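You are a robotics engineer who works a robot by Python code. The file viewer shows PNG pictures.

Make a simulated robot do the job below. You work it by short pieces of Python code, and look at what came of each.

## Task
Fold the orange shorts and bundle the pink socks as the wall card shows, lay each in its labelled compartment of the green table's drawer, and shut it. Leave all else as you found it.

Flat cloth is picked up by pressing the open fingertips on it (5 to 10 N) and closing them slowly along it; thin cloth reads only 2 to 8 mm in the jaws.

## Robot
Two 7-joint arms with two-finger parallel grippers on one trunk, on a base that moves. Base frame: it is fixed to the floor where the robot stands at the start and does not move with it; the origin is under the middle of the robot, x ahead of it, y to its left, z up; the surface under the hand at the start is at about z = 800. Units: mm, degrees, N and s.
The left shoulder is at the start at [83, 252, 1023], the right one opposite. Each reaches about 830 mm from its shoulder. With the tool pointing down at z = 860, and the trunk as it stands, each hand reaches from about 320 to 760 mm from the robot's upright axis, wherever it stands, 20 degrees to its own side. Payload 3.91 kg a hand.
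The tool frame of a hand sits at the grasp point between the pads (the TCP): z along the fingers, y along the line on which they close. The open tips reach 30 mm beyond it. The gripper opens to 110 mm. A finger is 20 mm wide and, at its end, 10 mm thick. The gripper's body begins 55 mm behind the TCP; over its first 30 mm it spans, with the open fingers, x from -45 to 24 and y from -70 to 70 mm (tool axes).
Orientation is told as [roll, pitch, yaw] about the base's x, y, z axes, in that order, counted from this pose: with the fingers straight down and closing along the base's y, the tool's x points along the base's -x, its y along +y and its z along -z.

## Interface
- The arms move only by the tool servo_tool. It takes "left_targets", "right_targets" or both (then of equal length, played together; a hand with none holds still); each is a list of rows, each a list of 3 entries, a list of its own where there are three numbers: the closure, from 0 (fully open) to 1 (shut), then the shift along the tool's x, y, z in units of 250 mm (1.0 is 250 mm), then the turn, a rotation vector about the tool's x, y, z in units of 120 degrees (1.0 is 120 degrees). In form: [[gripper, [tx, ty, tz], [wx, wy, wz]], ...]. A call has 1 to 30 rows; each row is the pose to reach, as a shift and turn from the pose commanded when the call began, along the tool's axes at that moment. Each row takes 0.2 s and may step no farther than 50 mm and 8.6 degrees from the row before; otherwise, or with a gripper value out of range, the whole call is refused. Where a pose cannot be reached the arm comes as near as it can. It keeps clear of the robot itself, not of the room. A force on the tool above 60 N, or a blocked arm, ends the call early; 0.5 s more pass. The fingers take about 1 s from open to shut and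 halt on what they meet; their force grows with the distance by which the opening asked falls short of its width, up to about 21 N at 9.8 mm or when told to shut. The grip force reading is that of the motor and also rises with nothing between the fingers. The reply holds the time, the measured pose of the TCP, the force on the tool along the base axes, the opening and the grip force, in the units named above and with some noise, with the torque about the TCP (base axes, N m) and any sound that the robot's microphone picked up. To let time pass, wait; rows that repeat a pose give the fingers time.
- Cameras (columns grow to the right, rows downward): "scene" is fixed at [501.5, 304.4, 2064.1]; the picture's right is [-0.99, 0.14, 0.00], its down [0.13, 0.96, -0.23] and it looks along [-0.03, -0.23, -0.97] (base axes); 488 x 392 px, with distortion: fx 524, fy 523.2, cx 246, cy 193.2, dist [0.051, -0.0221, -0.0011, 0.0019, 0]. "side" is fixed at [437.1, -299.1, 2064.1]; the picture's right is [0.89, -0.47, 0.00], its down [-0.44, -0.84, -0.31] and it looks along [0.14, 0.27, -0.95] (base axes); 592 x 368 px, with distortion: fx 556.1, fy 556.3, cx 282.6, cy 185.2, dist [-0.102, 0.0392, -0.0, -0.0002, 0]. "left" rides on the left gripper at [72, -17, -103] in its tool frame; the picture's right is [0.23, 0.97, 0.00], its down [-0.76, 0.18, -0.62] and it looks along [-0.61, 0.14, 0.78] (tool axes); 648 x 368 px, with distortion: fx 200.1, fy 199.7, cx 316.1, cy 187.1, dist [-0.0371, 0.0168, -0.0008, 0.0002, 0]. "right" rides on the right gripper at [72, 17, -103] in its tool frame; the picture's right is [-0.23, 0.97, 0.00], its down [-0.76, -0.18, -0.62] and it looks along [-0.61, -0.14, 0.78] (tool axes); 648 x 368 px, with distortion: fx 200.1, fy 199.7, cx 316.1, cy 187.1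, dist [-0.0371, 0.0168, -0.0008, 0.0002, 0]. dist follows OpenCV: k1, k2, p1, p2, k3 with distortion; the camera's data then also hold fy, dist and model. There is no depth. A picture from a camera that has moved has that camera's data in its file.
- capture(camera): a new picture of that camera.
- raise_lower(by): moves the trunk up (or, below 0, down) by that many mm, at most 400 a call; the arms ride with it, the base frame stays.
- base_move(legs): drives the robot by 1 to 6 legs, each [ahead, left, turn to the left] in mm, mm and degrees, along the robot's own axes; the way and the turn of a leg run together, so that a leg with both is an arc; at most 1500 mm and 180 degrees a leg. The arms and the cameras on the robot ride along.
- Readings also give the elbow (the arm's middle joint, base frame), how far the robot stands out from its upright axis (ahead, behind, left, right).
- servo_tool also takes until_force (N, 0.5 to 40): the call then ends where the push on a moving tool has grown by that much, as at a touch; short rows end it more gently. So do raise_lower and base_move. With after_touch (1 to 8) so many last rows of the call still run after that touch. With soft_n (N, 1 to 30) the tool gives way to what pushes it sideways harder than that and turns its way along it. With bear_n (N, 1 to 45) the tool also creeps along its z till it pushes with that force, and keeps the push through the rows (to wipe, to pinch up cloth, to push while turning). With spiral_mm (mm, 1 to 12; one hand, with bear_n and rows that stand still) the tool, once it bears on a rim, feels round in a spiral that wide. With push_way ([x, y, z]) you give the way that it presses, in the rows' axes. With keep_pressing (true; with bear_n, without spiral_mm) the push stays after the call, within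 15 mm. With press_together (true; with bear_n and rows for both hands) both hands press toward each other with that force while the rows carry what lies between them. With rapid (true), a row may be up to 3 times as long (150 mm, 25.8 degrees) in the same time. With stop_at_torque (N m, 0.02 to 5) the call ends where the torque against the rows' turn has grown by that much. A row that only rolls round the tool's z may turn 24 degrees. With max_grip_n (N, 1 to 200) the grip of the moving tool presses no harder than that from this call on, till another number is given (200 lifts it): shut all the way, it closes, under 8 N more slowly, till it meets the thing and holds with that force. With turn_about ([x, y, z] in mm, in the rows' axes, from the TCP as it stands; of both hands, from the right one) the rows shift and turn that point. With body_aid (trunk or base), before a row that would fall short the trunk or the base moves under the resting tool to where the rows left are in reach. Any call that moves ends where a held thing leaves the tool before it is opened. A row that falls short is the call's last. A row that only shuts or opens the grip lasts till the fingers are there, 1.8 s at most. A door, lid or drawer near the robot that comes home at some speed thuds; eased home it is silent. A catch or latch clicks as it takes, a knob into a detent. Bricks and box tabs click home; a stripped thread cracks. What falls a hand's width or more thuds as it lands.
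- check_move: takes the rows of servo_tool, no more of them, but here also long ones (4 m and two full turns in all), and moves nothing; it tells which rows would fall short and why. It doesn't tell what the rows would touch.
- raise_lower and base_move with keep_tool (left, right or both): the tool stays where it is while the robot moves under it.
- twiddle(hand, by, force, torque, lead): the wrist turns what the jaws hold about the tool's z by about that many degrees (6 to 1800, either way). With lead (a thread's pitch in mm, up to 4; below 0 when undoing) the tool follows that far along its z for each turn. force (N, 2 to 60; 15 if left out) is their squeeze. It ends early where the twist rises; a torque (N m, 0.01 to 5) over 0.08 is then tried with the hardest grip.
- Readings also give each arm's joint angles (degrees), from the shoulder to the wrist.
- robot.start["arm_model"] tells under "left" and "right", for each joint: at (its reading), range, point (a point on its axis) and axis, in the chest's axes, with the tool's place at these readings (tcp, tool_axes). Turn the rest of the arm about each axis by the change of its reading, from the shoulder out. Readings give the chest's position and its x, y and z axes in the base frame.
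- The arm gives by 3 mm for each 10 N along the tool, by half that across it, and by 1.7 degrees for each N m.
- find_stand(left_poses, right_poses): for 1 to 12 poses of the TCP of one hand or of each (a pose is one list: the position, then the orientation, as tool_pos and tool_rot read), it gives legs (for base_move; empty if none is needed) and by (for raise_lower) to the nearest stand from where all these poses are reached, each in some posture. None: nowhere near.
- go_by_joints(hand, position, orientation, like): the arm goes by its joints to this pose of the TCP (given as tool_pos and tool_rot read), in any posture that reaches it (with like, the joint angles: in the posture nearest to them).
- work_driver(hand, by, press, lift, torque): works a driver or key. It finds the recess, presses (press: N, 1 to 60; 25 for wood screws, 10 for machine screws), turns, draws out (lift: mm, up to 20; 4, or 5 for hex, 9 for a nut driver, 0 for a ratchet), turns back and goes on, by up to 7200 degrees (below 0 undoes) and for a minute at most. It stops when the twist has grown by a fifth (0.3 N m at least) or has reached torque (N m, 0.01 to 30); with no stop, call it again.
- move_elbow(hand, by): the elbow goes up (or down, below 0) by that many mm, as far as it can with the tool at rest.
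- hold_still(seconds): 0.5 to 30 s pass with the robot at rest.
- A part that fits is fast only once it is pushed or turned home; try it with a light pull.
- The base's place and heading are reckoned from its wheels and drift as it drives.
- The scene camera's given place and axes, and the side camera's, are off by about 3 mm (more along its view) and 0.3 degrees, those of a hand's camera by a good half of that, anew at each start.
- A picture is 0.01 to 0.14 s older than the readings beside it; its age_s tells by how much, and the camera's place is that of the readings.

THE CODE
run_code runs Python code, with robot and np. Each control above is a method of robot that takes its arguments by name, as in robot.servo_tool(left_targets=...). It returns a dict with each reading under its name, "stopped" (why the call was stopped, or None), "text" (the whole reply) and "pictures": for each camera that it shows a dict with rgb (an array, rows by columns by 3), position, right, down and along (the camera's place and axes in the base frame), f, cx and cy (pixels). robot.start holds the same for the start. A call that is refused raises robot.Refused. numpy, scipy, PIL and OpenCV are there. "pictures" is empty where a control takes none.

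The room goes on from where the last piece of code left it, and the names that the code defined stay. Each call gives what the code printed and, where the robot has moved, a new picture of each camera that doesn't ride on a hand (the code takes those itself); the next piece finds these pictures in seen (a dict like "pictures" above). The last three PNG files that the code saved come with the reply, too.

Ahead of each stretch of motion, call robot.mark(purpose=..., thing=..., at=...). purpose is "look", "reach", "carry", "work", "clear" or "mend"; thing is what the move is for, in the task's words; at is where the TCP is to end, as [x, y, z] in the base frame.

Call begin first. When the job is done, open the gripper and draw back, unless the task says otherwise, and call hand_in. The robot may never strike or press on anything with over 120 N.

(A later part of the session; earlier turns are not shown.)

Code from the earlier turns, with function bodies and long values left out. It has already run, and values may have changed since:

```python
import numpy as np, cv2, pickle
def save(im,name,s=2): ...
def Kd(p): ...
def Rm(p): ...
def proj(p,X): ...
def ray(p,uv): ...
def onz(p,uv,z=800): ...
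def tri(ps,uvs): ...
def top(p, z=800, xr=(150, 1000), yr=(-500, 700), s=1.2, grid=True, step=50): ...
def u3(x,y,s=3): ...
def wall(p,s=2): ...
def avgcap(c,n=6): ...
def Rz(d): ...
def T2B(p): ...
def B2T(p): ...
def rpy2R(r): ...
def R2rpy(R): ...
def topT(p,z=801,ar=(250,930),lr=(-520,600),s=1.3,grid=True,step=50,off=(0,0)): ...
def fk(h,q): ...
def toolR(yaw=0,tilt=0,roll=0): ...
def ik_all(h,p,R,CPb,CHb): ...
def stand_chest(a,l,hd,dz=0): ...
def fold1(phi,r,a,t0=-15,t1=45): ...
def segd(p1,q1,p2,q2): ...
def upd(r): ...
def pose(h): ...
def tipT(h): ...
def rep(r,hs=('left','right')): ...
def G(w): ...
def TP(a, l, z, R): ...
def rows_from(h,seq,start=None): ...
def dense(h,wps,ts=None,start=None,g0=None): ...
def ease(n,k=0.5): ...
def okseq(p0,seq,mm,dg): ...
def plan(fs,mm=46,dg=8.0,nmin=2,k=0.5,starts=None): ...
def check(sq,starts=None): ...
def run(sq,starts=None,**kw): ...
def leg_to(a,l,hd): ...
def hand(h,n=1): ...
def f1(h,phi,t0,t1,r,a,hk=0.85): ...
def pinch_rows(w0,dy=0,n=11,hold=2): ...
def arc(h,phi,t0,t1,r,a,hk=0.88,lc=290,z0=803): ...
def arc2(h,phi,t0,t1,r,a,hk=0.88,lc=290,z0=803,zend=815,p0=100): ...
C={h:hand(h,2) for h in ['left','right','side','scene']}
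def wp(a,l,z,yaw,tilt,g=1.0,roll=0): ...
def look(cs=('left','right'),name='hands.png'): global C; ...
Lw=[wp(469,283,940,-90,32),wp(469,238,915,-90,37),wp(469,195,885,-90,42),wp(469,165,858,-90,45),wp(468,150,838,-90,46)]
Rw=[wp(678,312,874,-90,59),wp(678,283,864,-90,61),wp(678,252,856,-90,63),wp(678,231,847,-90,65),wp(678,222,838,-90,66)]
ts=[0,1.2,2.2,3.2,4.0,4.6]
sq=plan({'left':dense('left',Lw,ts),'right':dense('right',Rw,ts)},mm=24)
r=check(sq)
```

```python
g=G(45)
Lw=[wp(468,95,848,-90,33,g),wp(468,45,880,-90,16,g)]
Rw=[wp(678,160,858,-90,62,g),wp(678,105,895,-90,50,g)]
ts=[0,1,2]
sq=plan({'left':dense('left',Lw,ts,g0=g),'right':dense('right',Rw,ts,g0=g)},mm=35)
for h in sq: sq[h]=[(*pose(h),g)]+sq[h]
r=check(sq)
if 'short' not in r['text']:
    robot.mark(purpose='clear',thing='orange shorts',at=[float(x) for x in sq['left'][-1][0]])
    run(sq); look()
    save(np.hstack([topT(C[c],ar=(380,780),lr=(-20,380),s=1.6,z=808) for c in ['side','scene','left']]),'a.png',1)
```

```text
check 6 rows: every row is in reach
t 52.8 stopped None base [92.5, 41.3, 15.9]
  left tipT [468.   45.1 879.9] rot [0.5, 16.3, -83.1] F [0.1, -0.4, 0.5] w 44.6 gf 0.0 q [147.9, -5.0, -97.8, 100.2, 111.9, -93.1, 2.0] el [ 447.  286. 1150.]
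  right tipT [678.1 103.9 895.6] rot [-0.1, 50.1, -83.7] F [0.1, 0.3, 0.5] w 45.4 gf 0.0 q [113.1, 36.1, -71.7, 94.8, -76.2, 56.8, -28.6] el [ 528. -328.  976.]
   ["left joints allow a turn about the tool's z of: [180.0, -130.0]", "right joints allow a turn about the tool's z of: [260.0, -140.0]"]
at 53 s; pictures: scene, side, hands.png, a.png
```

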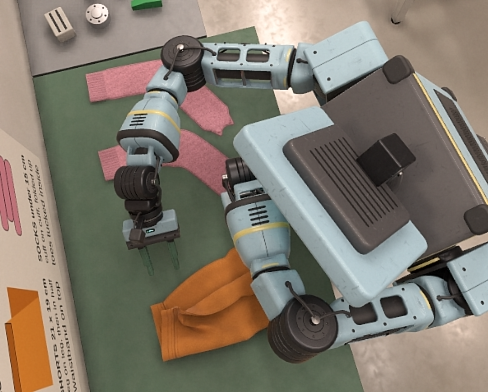

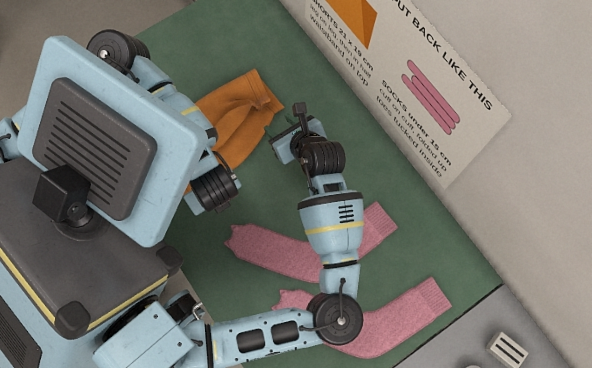

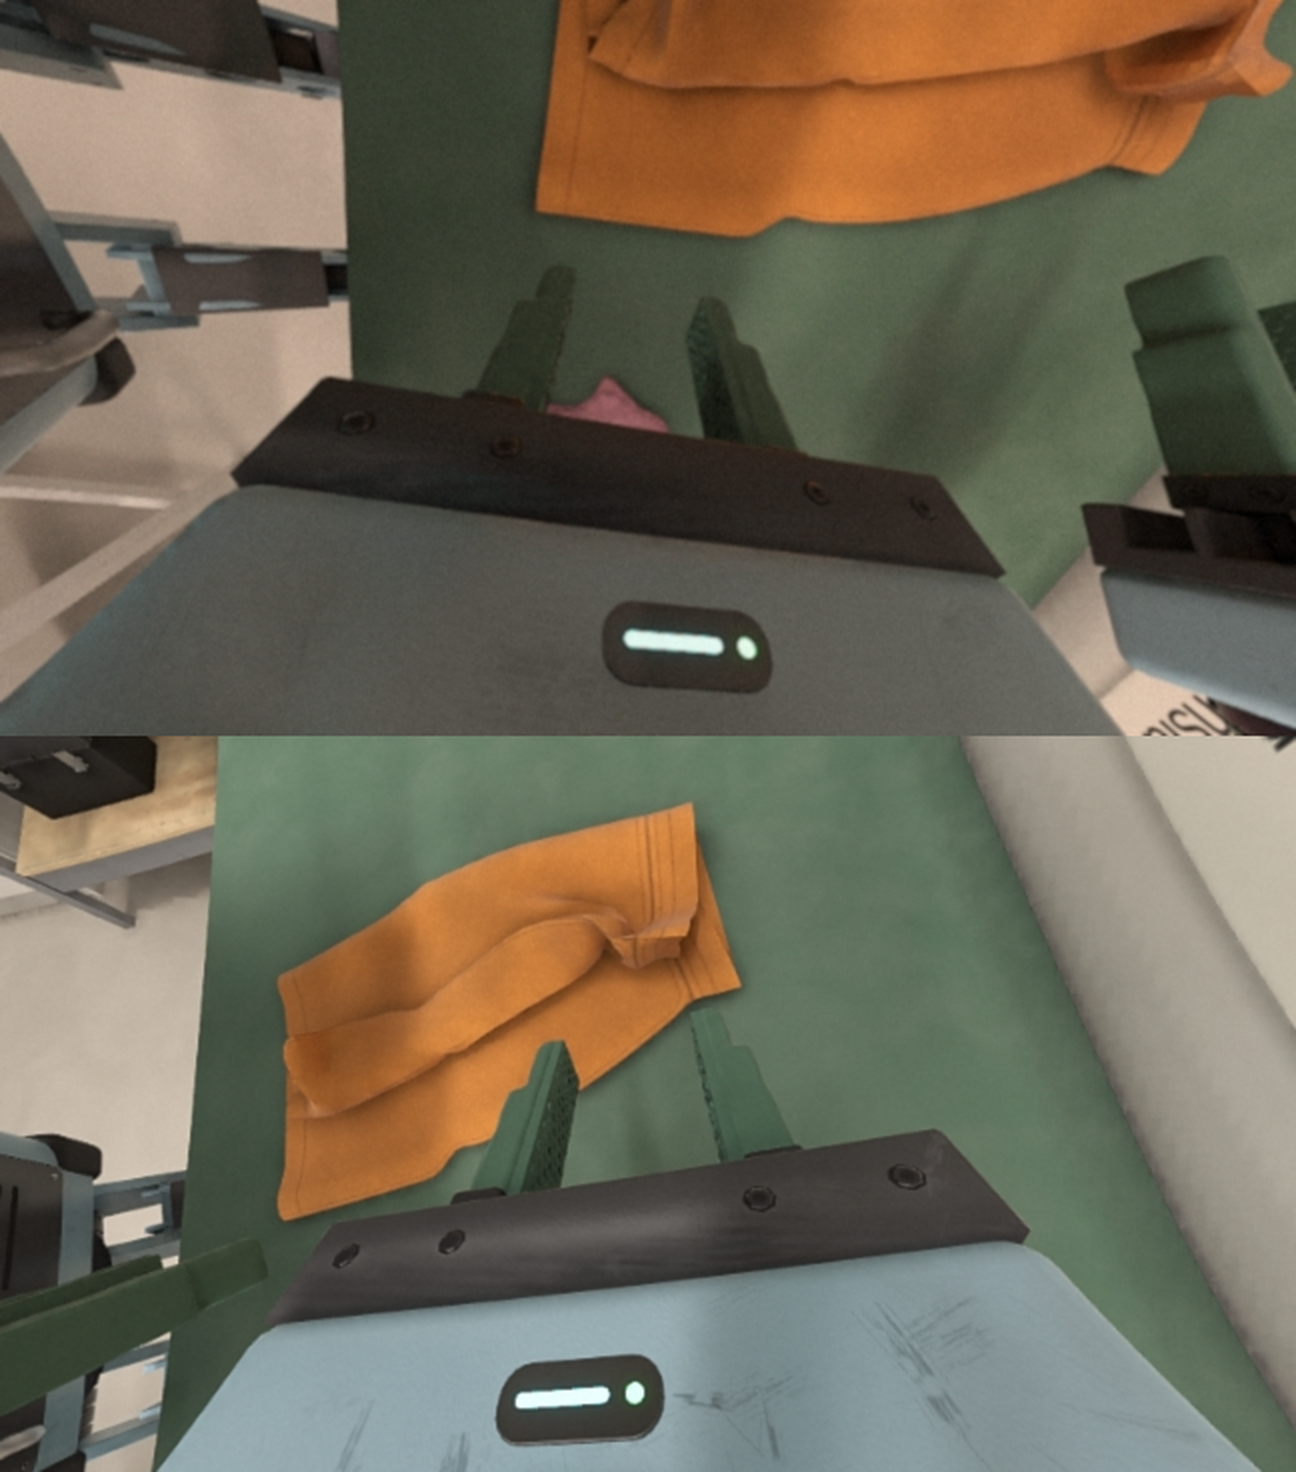

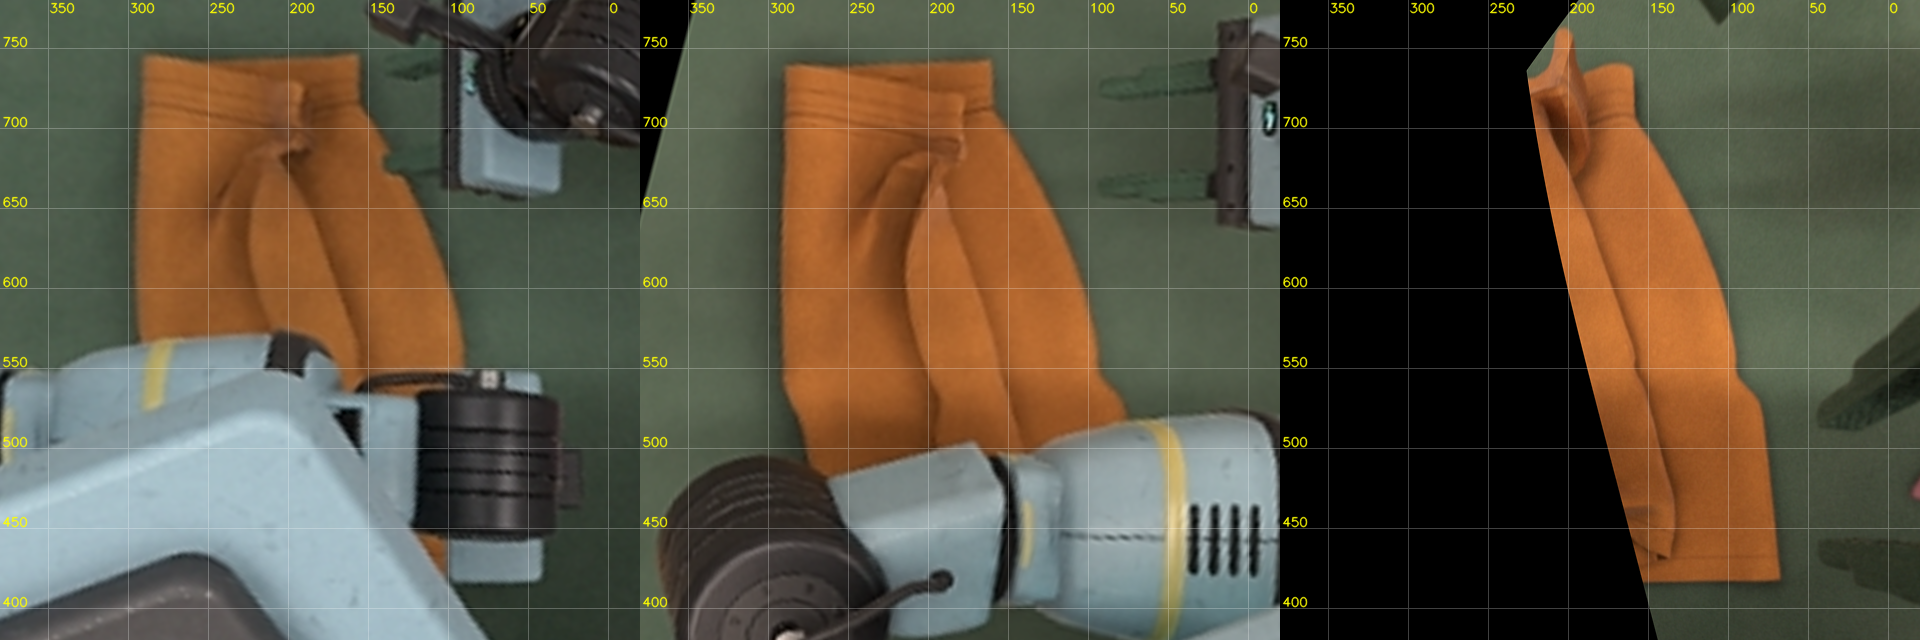

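```python
C={h:hand(h,6) for h in ['left','right','side','scene']}
def crop(p,x0,y0,x1,y1,s=6,step=10):
    im=cv2.resize(np.ascontiguousarray(p['rgb'][y0:y1,x0:x1]),None,fx=s,fy=s,interpolation=cv2.INTER_CUBIC)
    for x in range((x0//step+1)*step,x1,step):
        u=int((x-x0+.5)*s); cv2.line(im,(u,0),(u,6),(255,255,0),1)
        if x%(2*step)==0: cv2.putText(im,str(x),(u-12,18),0,0.42,(255,255,0),1,cv2.LINE_AA)
    for y in range((y0//step+1)*step,y1,step):
        v=int((y-y0+.5)*s); cv2.line(im,(0,v),(6,v),(255,255,0),1)
        if y%(2*step)==0: cv2.putText(im,str(y),(8,v+4),0,0.42,(255,255,0),1,cv2.LINE_AA)
    return im
save(crop(C['right'],120,20,390,260,5),'a.png',1)
save(np.hstack([crop(C['scene'],140,240,280,370,7),crop(C['side'],170,55,300,185,7)]),'b.png',1)
save(crop(C['left'],250,0,648,130,4),'c.png',1)
```

```text
at 53 s; pictures: a.png, b.png, c.png
```

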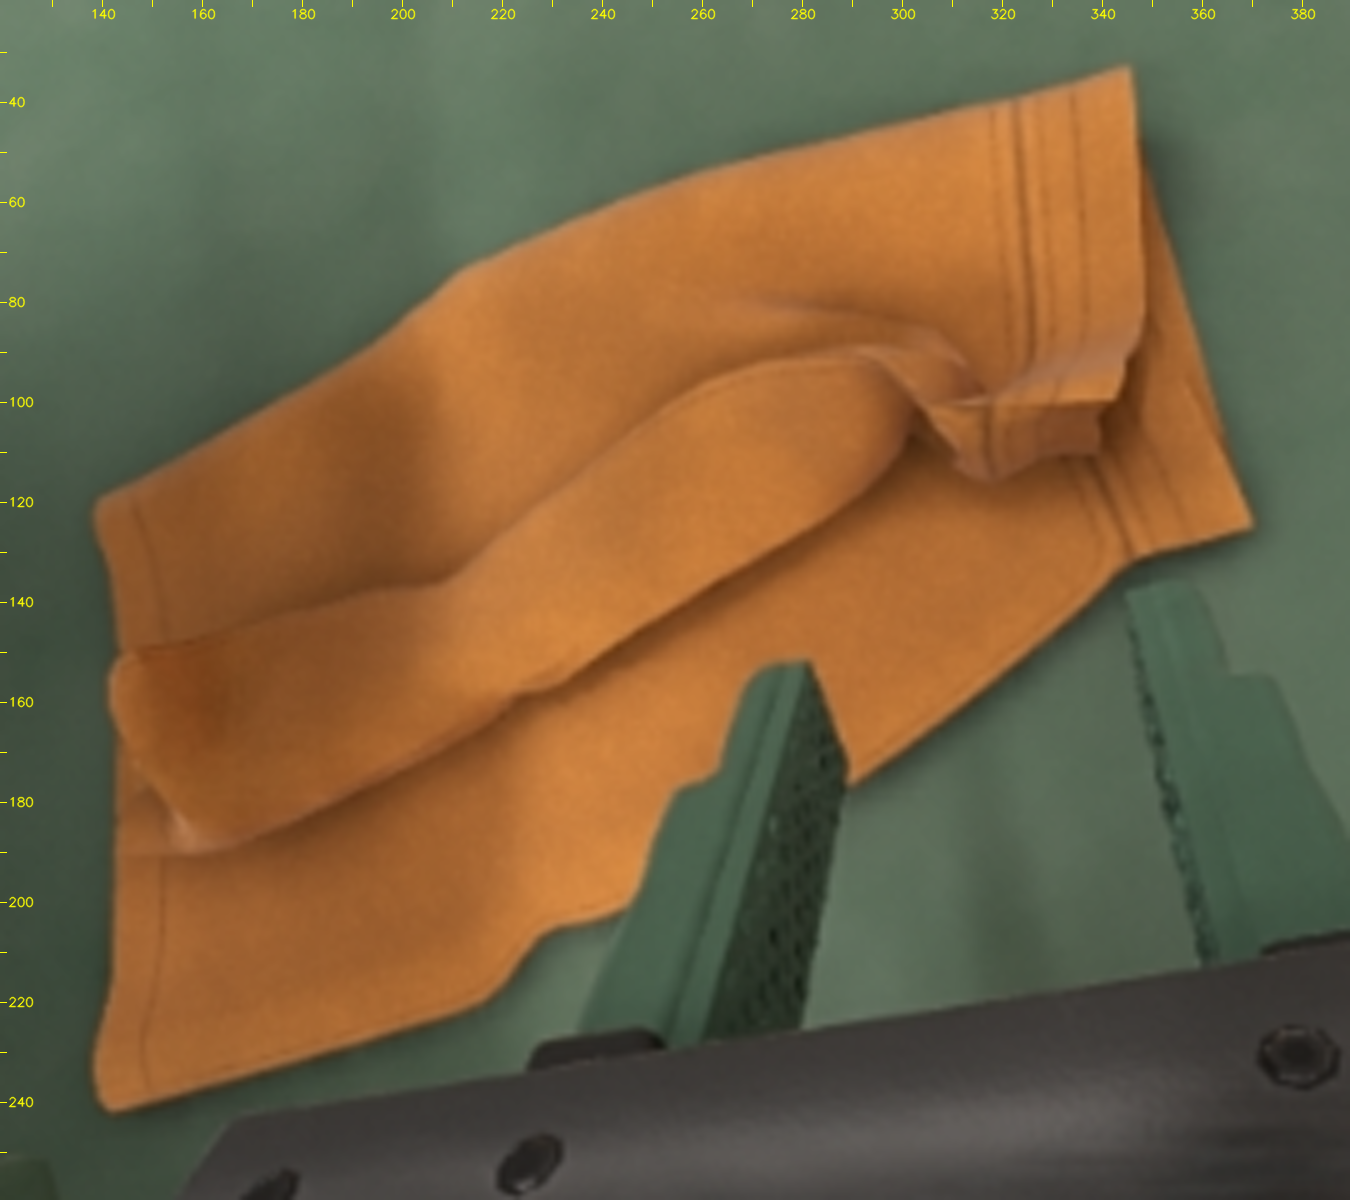

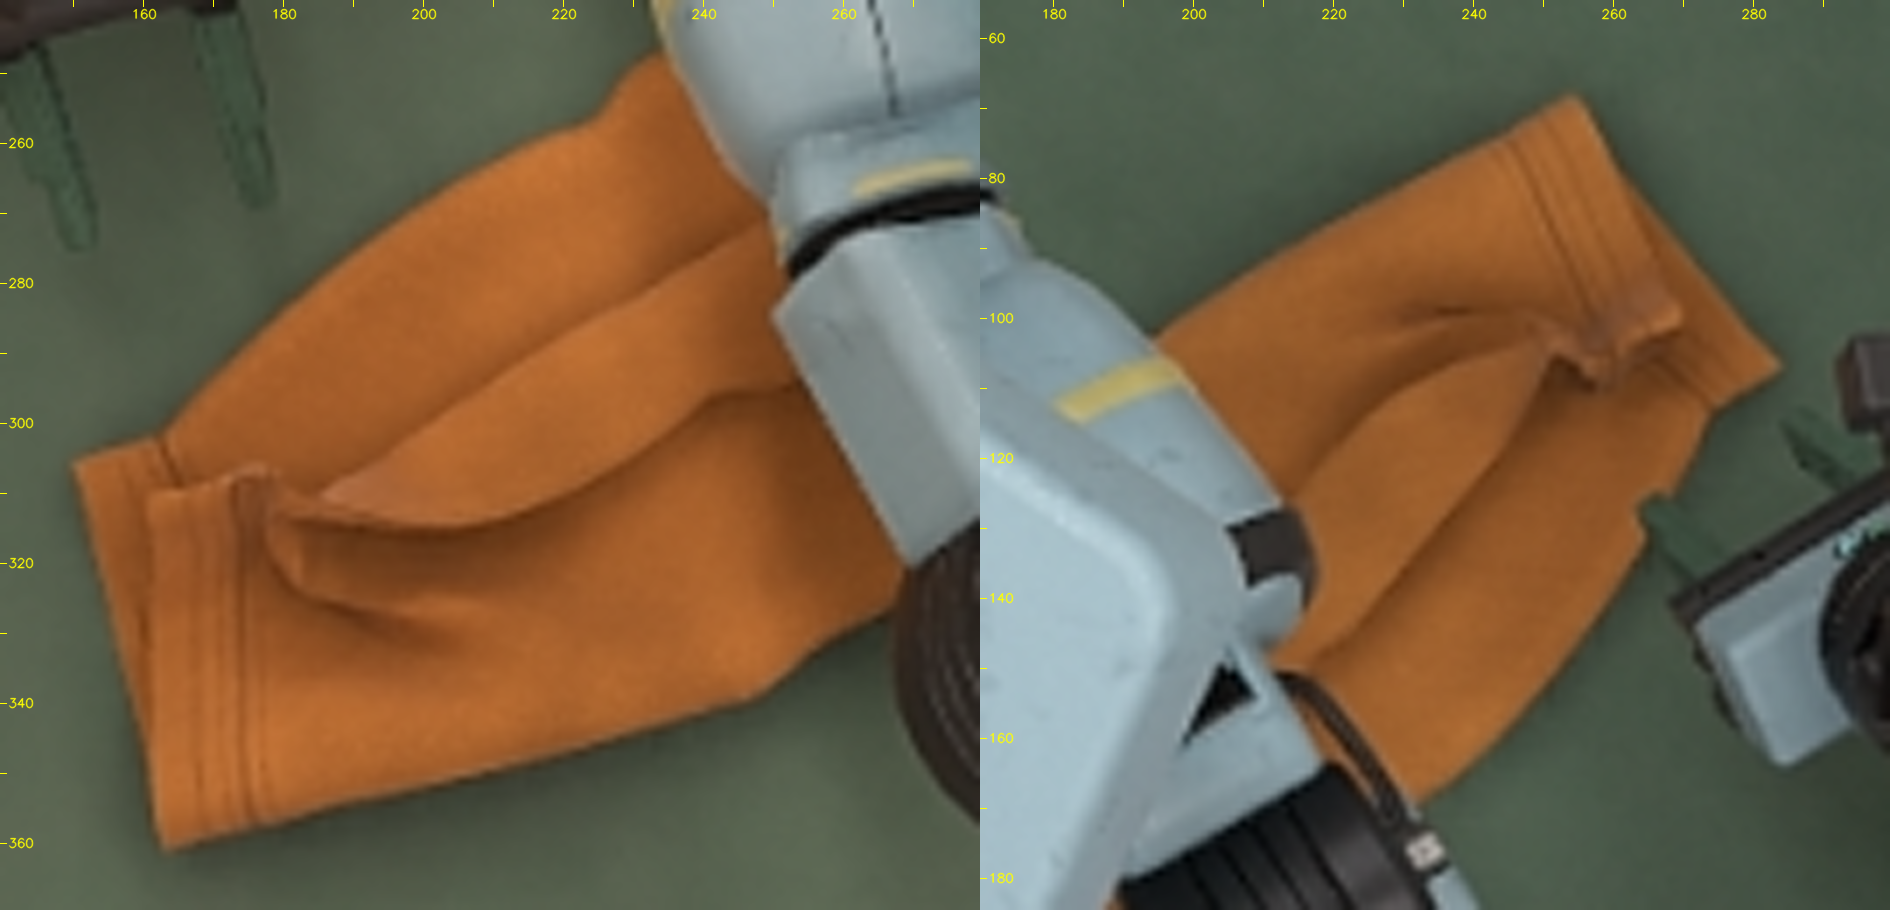

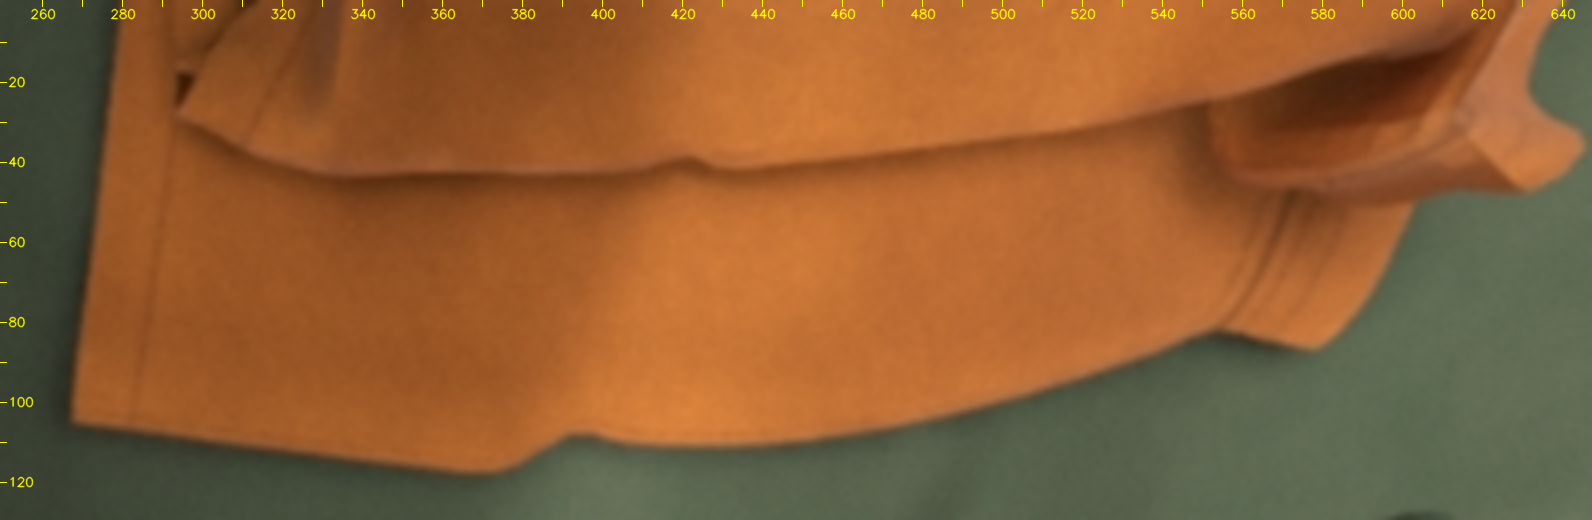

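```python
def T3(d):
    X,e=tri([C[c] for c in d],[d[c] for c in d]); return np.round(B2T(X),1),[list(x) for x in e]
print('lower waist corner',T3({'right':(369.5,124.5),'scene':(150,306),'side':(284,106.5)}))
print('upper waist corner',T3({'right':(342.5,99.5),'scene':(160.5,310),'side':(269.5,100.5)}))
print('fold waist',T3({'right':(345.5,33),'scene':(163,361),'side':(254.5,68)}))
print('notch flap',T3({'right':(210,135.5),'scene':(241,296)}))
print('notch lower',T3({'right':(229,206),'scene':(224,257),'left':(394,108)}))
print('flap tip',T3({'right':(296,91),'scene':(180,312),'side':(251,103)}))
print('crotch',T3({'right':(213,73),'scene':(247,339)}))
print('hem lower',T3({'right':(140,241),'left':(267.5,105)}))
print('hem curl',T3({'right':(150,178),'left':(294,28)}))
for z in [815,825,835]:
    print(z,np.round(B2T(onz(C['right'],[(143,151),(175,142),(210,135.5),(240,109),(265,94),(290,89),(139,120)],z))))
print(np.round(B2T(onz(C['scene'],[(241,296),(220,310),(200,315),(185,313)],825))))
```

```text
lower waist corner (array([742.3, 160.8, 807.1]), [[np.float64(4.6), np.float64(0.3)], [np.float64(0.1), np.float64(-0.6)], [np.float64(-2.2), np.float64(0.1)]])
upper waist corner (array([713.5, 177.6, 845.4]), [[np.float64(4.3), np.float64(-0.7)], [np.float64(0.6), np.float64(-0.9)], [np.float64(-1.4), np.float64(-0.0)]])
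fold waist (array([736.4, 286.4, 821.7]), [[np.float64(4.4), np.float64(-0.6)], [np.float64(-0.2), np.float64(-1.1)], [np.float64(-2.5), np.float64(0.1)]])
notch flap (array([530.5, 192.7, 816.2]), [[np.float64(0.2), np.float64(-0.3)], [np.float64(0.1), np.float64(-0.2)]])
notch lower (array([547.3,  94.1, 807. ]), [[np.float64(0.1), np.float64(-0.1)], [np.float64(0.2), np.float64(0.1)], [np.float64(0.1), np.float64(0.7)]])
flap tip (array([669.2, 191.6, 859.5]), [[np.float64(5.3), np.float64(-2.0)], [np.float64(0.8), np.float64(-1.8)], [np.float64(-1.7), np.float64(-0.2)]])
crotch (array([540.2, 289.1, 818.3]), [[np.float64(0.6), np.float64(-0.6)], [np.float64(0.3), np.float64(-0.4)]])
hem lower (array([418.7,  67.5, 813.3]), [[np.float64(0.1), np.float64(-0.3)], [np.float64(-0.1), np.float64(0.4)]])
hem curl (array([433.4, 143.2, 814.1]), [[np.float64(0.4), np.float64(5.6)], [np.float64(3.1), np.float64(-10.6)]])
815 [[420. 195. 815.]
 [474. 196. 815.]
 [529. 193. 815.]
 [576. 221. 815.]
 [613. 234. 815.]
 [648. 232. 815.]
 [410. 248. 815.]]
825 [[432. 188. 825.]
 [484. 190. 825.]
 [537. 187. 825.]
 [581. 214. 825.]
 [617. 226. 825.]
 [650. 224. 825.]
 [423. 239. 825.]]
835 [[445. 181. 835.]
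 [494. 183. 835.]
 [544. 180. 835.]
 [587. 206. 835.]
 [621. 217. 835.]
 [652. 215. 835.]
 [436. 230. 835.]]
[[531. 193. 825.]
 [585. 212. 825.]
 [633. 212. 825.]
 [665. 199. 825.]]
at 53 s; pictures: none, as the robot has not moved
```

```python
Lw=[wp(468,130,925,-90,8,G(45)),wp(468,300,935,-90,0,G(45)),wp(468,400,935,-90,0,G(45))]
Rw=[wp(668,150,905,-90,38,G(70)),wp(646,228,890,-90,20,G(110)),wp(640,243,822,-90,12,G(110))]
ts=[0,1,2,3]
sq=plan({'left':dense('left',Lw,ts),'right':dense('right',Rw,ts)},mm=44); r=check(sq)
if 'short' not in r['text']:
    robot.mark(purpose='mend',thing='orange shorts',at=[float(x) for x in sq['right'][-1][0]])
    run(sq); look()
    save(np.hstack([topT(C[c],ar=(380,780),lr=(-20,380),s=1.6,z=810) for c in ['side','scene','left']]),'a.png',1)
```

```text
check 17 rows: every row is in reach
t 56.7 stopped None base [92.5, 41.3, 15.9]
  left tipT [468.6 400.7 933.7] rot [-0.4, -0.1, -83.8] F [0.2, -0.2, -0.1] w 44.6 gf 0.0 q [146.0, 64.5, -90.9, 120.0, 107.9, -101.5, -42.4] el [ 248.  603. 1085.]
  right tipT [640.1 243.6 821.6] rot [-0.2, 12.2, -83.3] F [0.1, 0.0, 0.5] w 109.6 gf 0.0 q [125.9, -4.6, -89.6, 61.7, -85.6, 79.2, -14.8] el [ 537.  -93. 1031.]
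   ["left joints allow a turn about the tool's z of: [130.0, -210.0]", "right joints allow a turn about the tool's z of: [190.0, -150.0]"]
at 57 s; pictures: scene, side, hands.png, a.png
```

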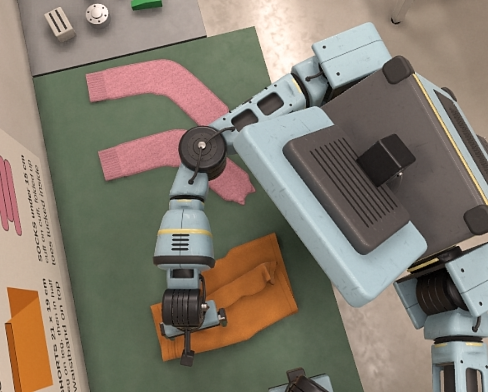

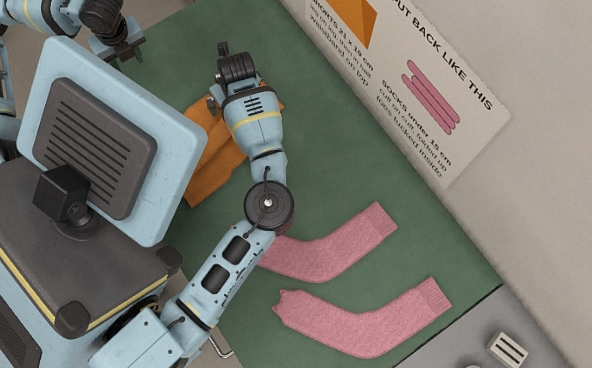

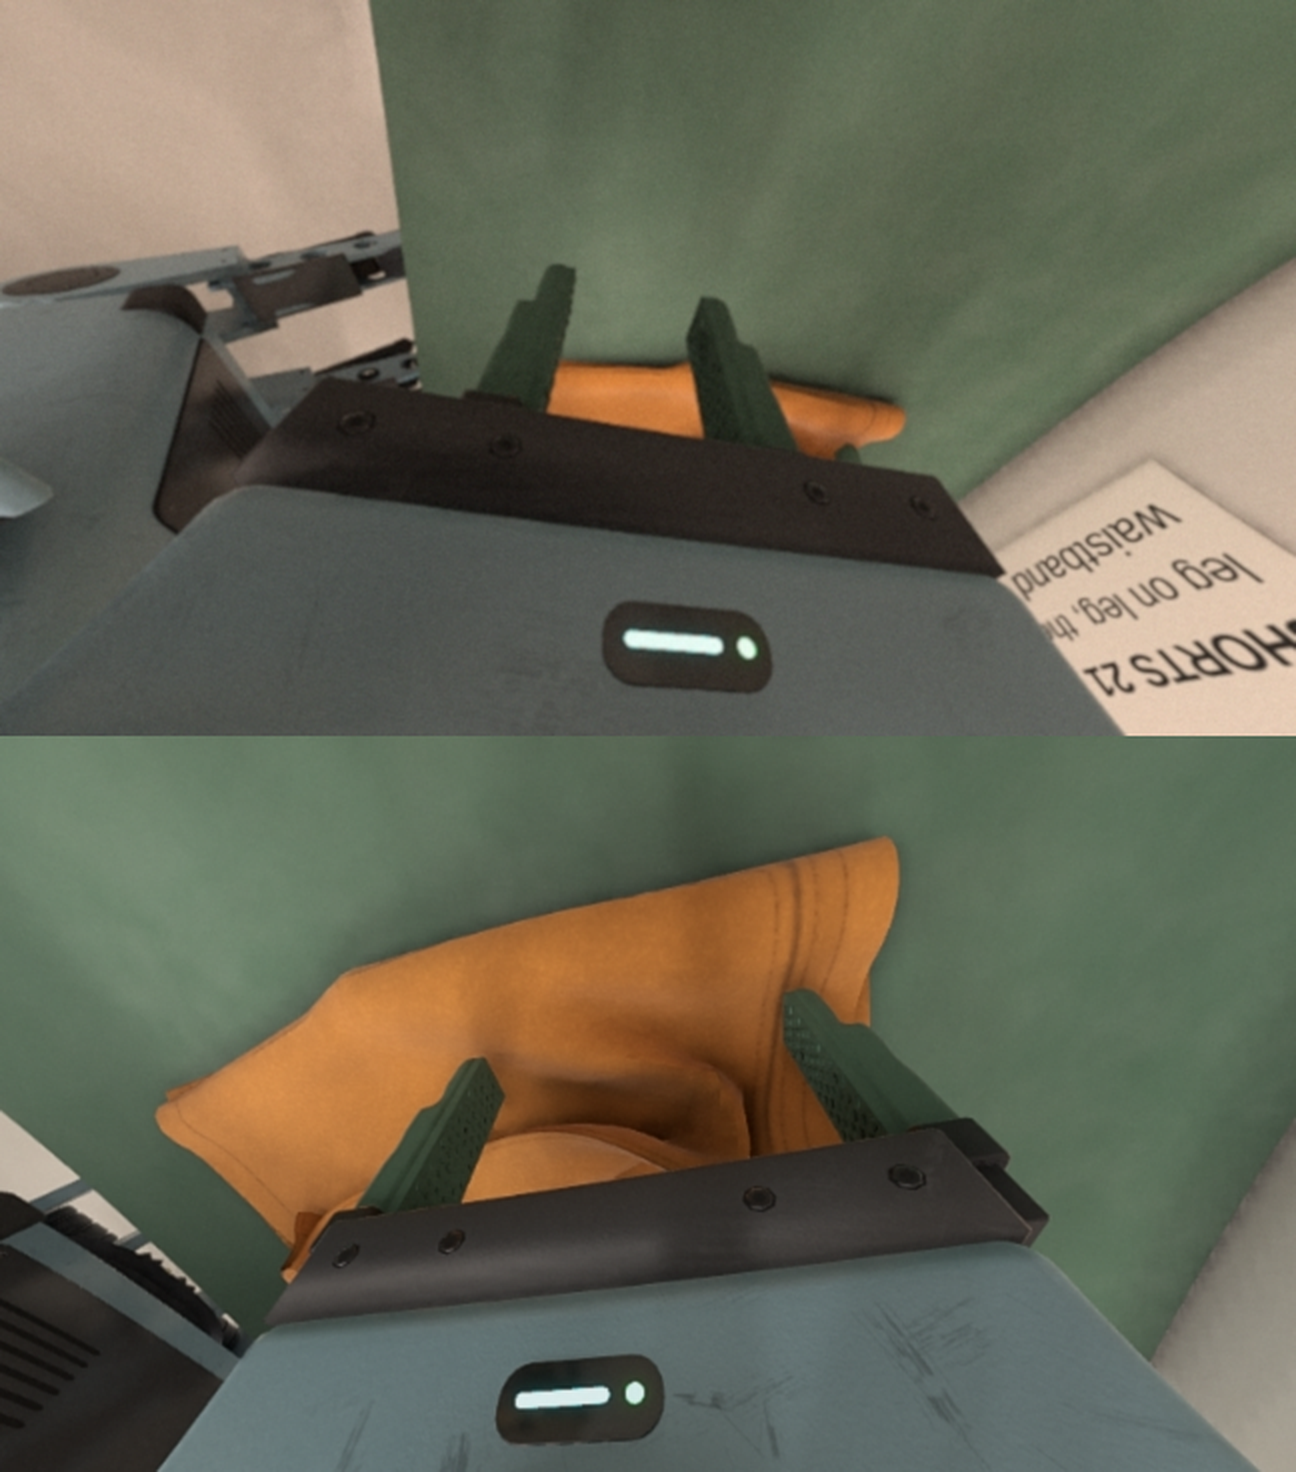

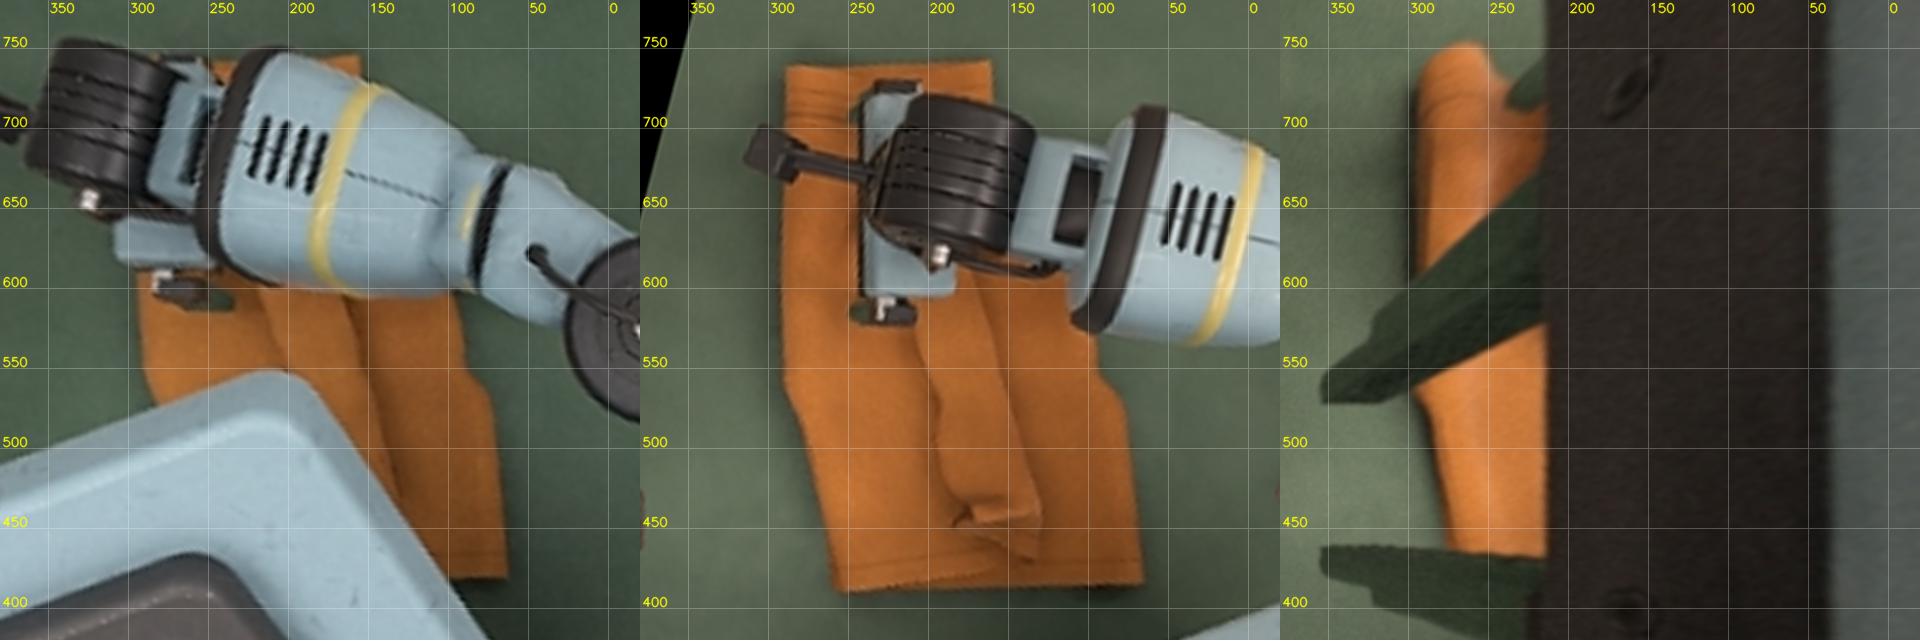

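```python
Rw=[wp(640,222,815,-90,12,0),wp(640,180,814,-90,12,0),wp(640,135,814,-90,12,0)]
sq=plan({'right':dense('right',Rw)},mm=14,k=0.3); r=check(sq)
if 'short' not in r['text']:
    robot.mark(purpose='work',thing='orange shorts',at=[float(x) for x in sq['right'][-1][0]])
    run(sq); look()
    save(np.hstack([topT(C[c],ar=(380,780),lr=(-20,380),s=1.6,z=810) for c in ['side','scene','right']]),'a.png',1)
```

```text
check 10 rows: every row is in reach
t 59.0 stopped None base [92.5, 41.3, 15.9]
  right tipT [639.7 135.1 814.5] rot [0.1, 11.9, -83.8] F [0.1, 0.1, 0.2] w 109.6 gf 0.1 q [125.9, 15.3, -91.1, 85.6, -86.6, 77.7, -10.2] el [ 555. -207. 1032.]
   ["right joints allow a turn about the tool's z of: [180.0, -160.0]"]
at 59 s; pictures: scene, side, hands.png, a.png
```

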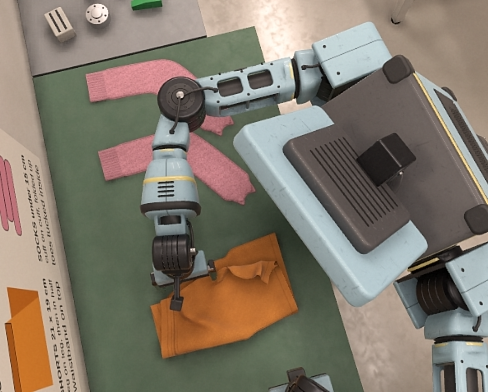

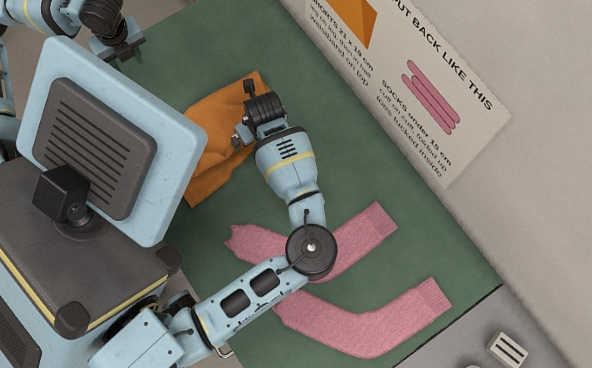

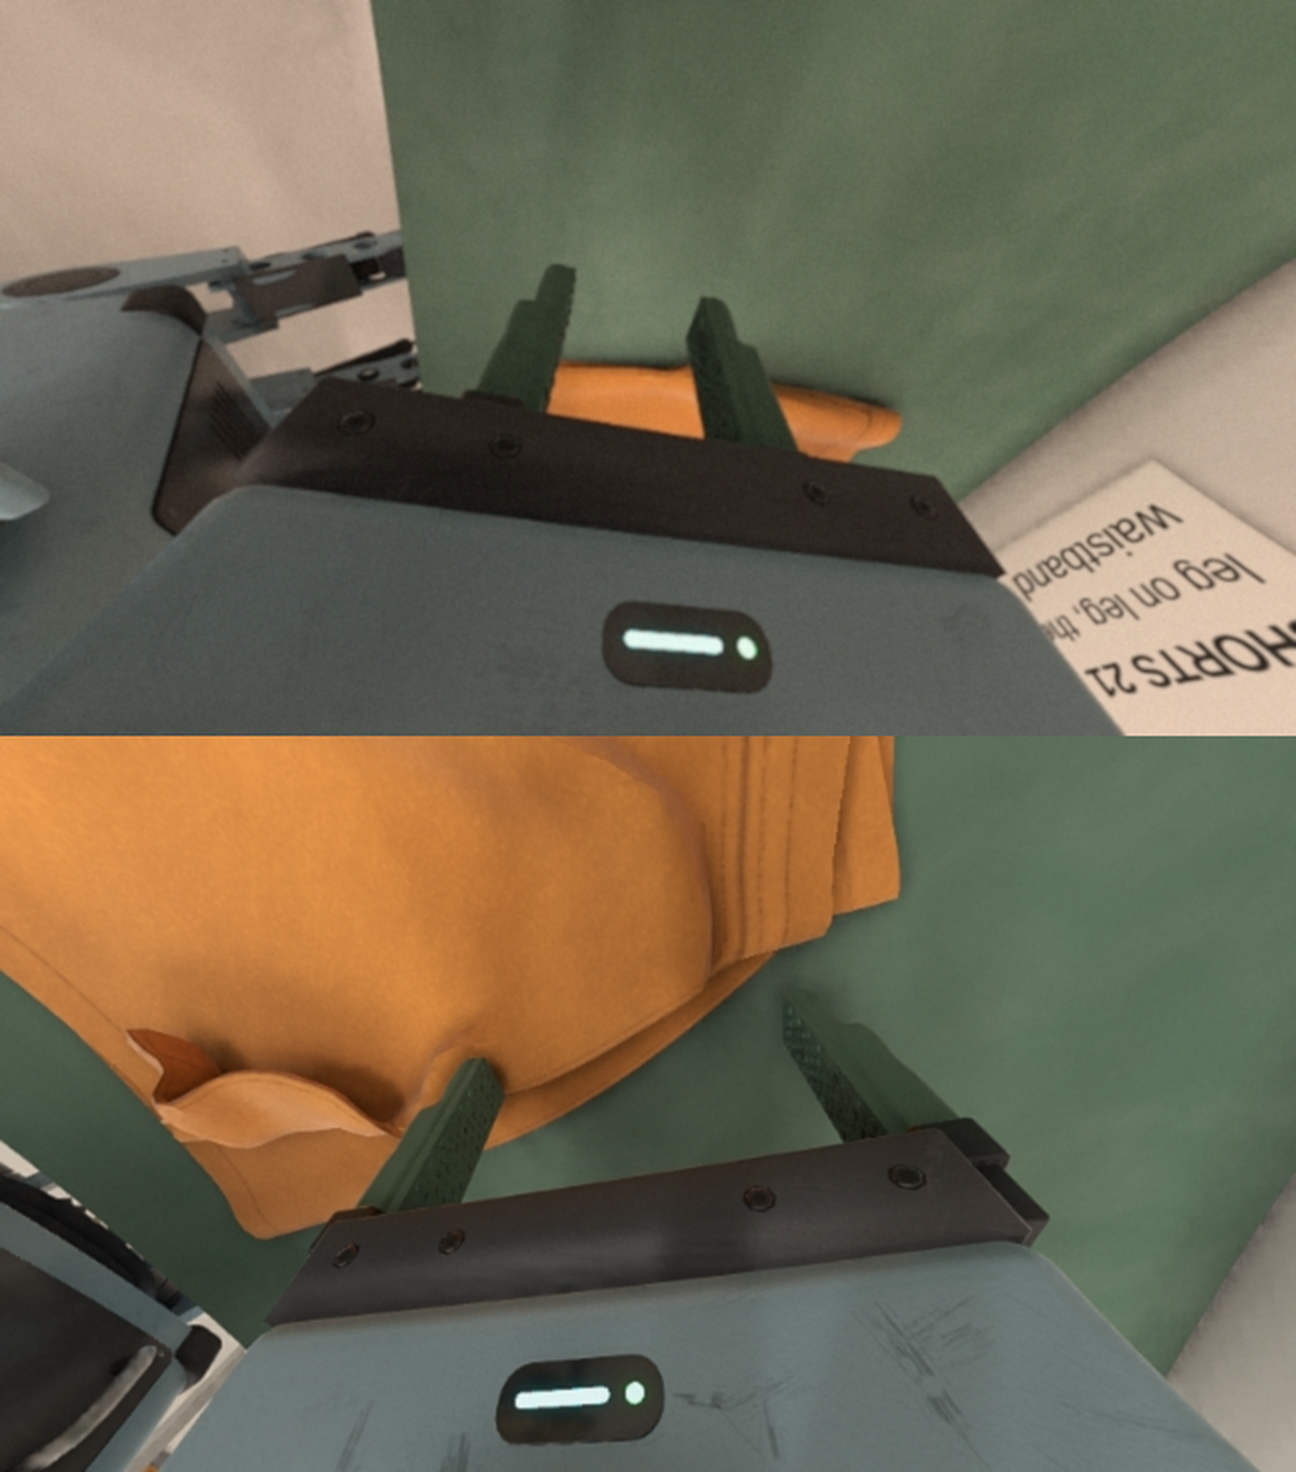

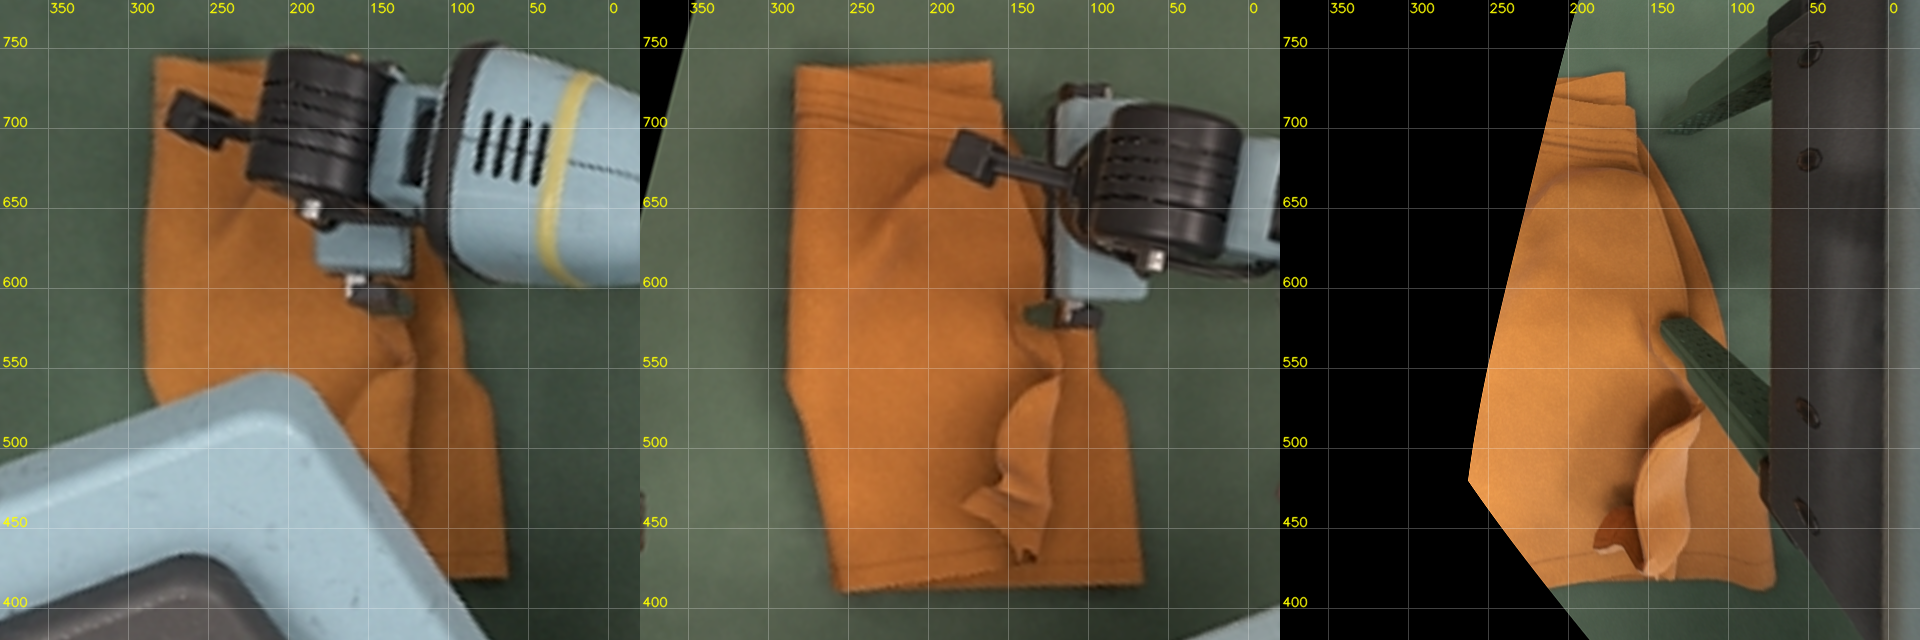

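```python
Rw=[wp(612,180,838,-90,10,G(90)),wp(545,218,832,-90,10,G(60)),wp(490,210,816,-90,12,G(55))]
sq=plan({'right':dense('right',Rw)},mm=34,k=0.3)
e=sq['right'][-1]
Rw2=[wp(488,170,813,-90,12,G(55)),wp(484,120,813,-90,12,G(60)),wp(478,62,813,-90,12,G(70)),wp(478,35,835,-90,12,G(70))]
sq2=plan({'right':dense('right',Rw2,start=e[:2],g0=e[2])},mm=15,k=0.2,starts={'right':e[:2]})
sq['right']+=sq2['right']; r=check(sq)
if 'short' not in r['text']:
    robot.mark(purpose='work',thing='orange shorts',at=[float(x) for x in sq['right'][-1][0]])
    run(sq); look()
    save(np.hstack([topT(C[c],ar=(380,780),lr=(-20,380),s=1.6,z=810) for c in ['side','scene','right']]),'a.png',1)
```

```text
check 21 rows: every row is in reach
t 63.8 stopped None base [92.5, 41.3, 15.9]
  right tipT [477.9  35.1 834.6] rot [0.1, 12.2, -83.4] F [0.0, 0.3, 0.4] w 69.5 gf 0.1 q [131.1, 34.0, -91.1, 130.8, -87.7, 76.7, 16.5] el [ 535. -315. 1055.]
   ["right joints allow a turn about the tool's z of: [150.0, -180.0]"]
at 64 s; pictures: scene, side, hands.png, a.png
```

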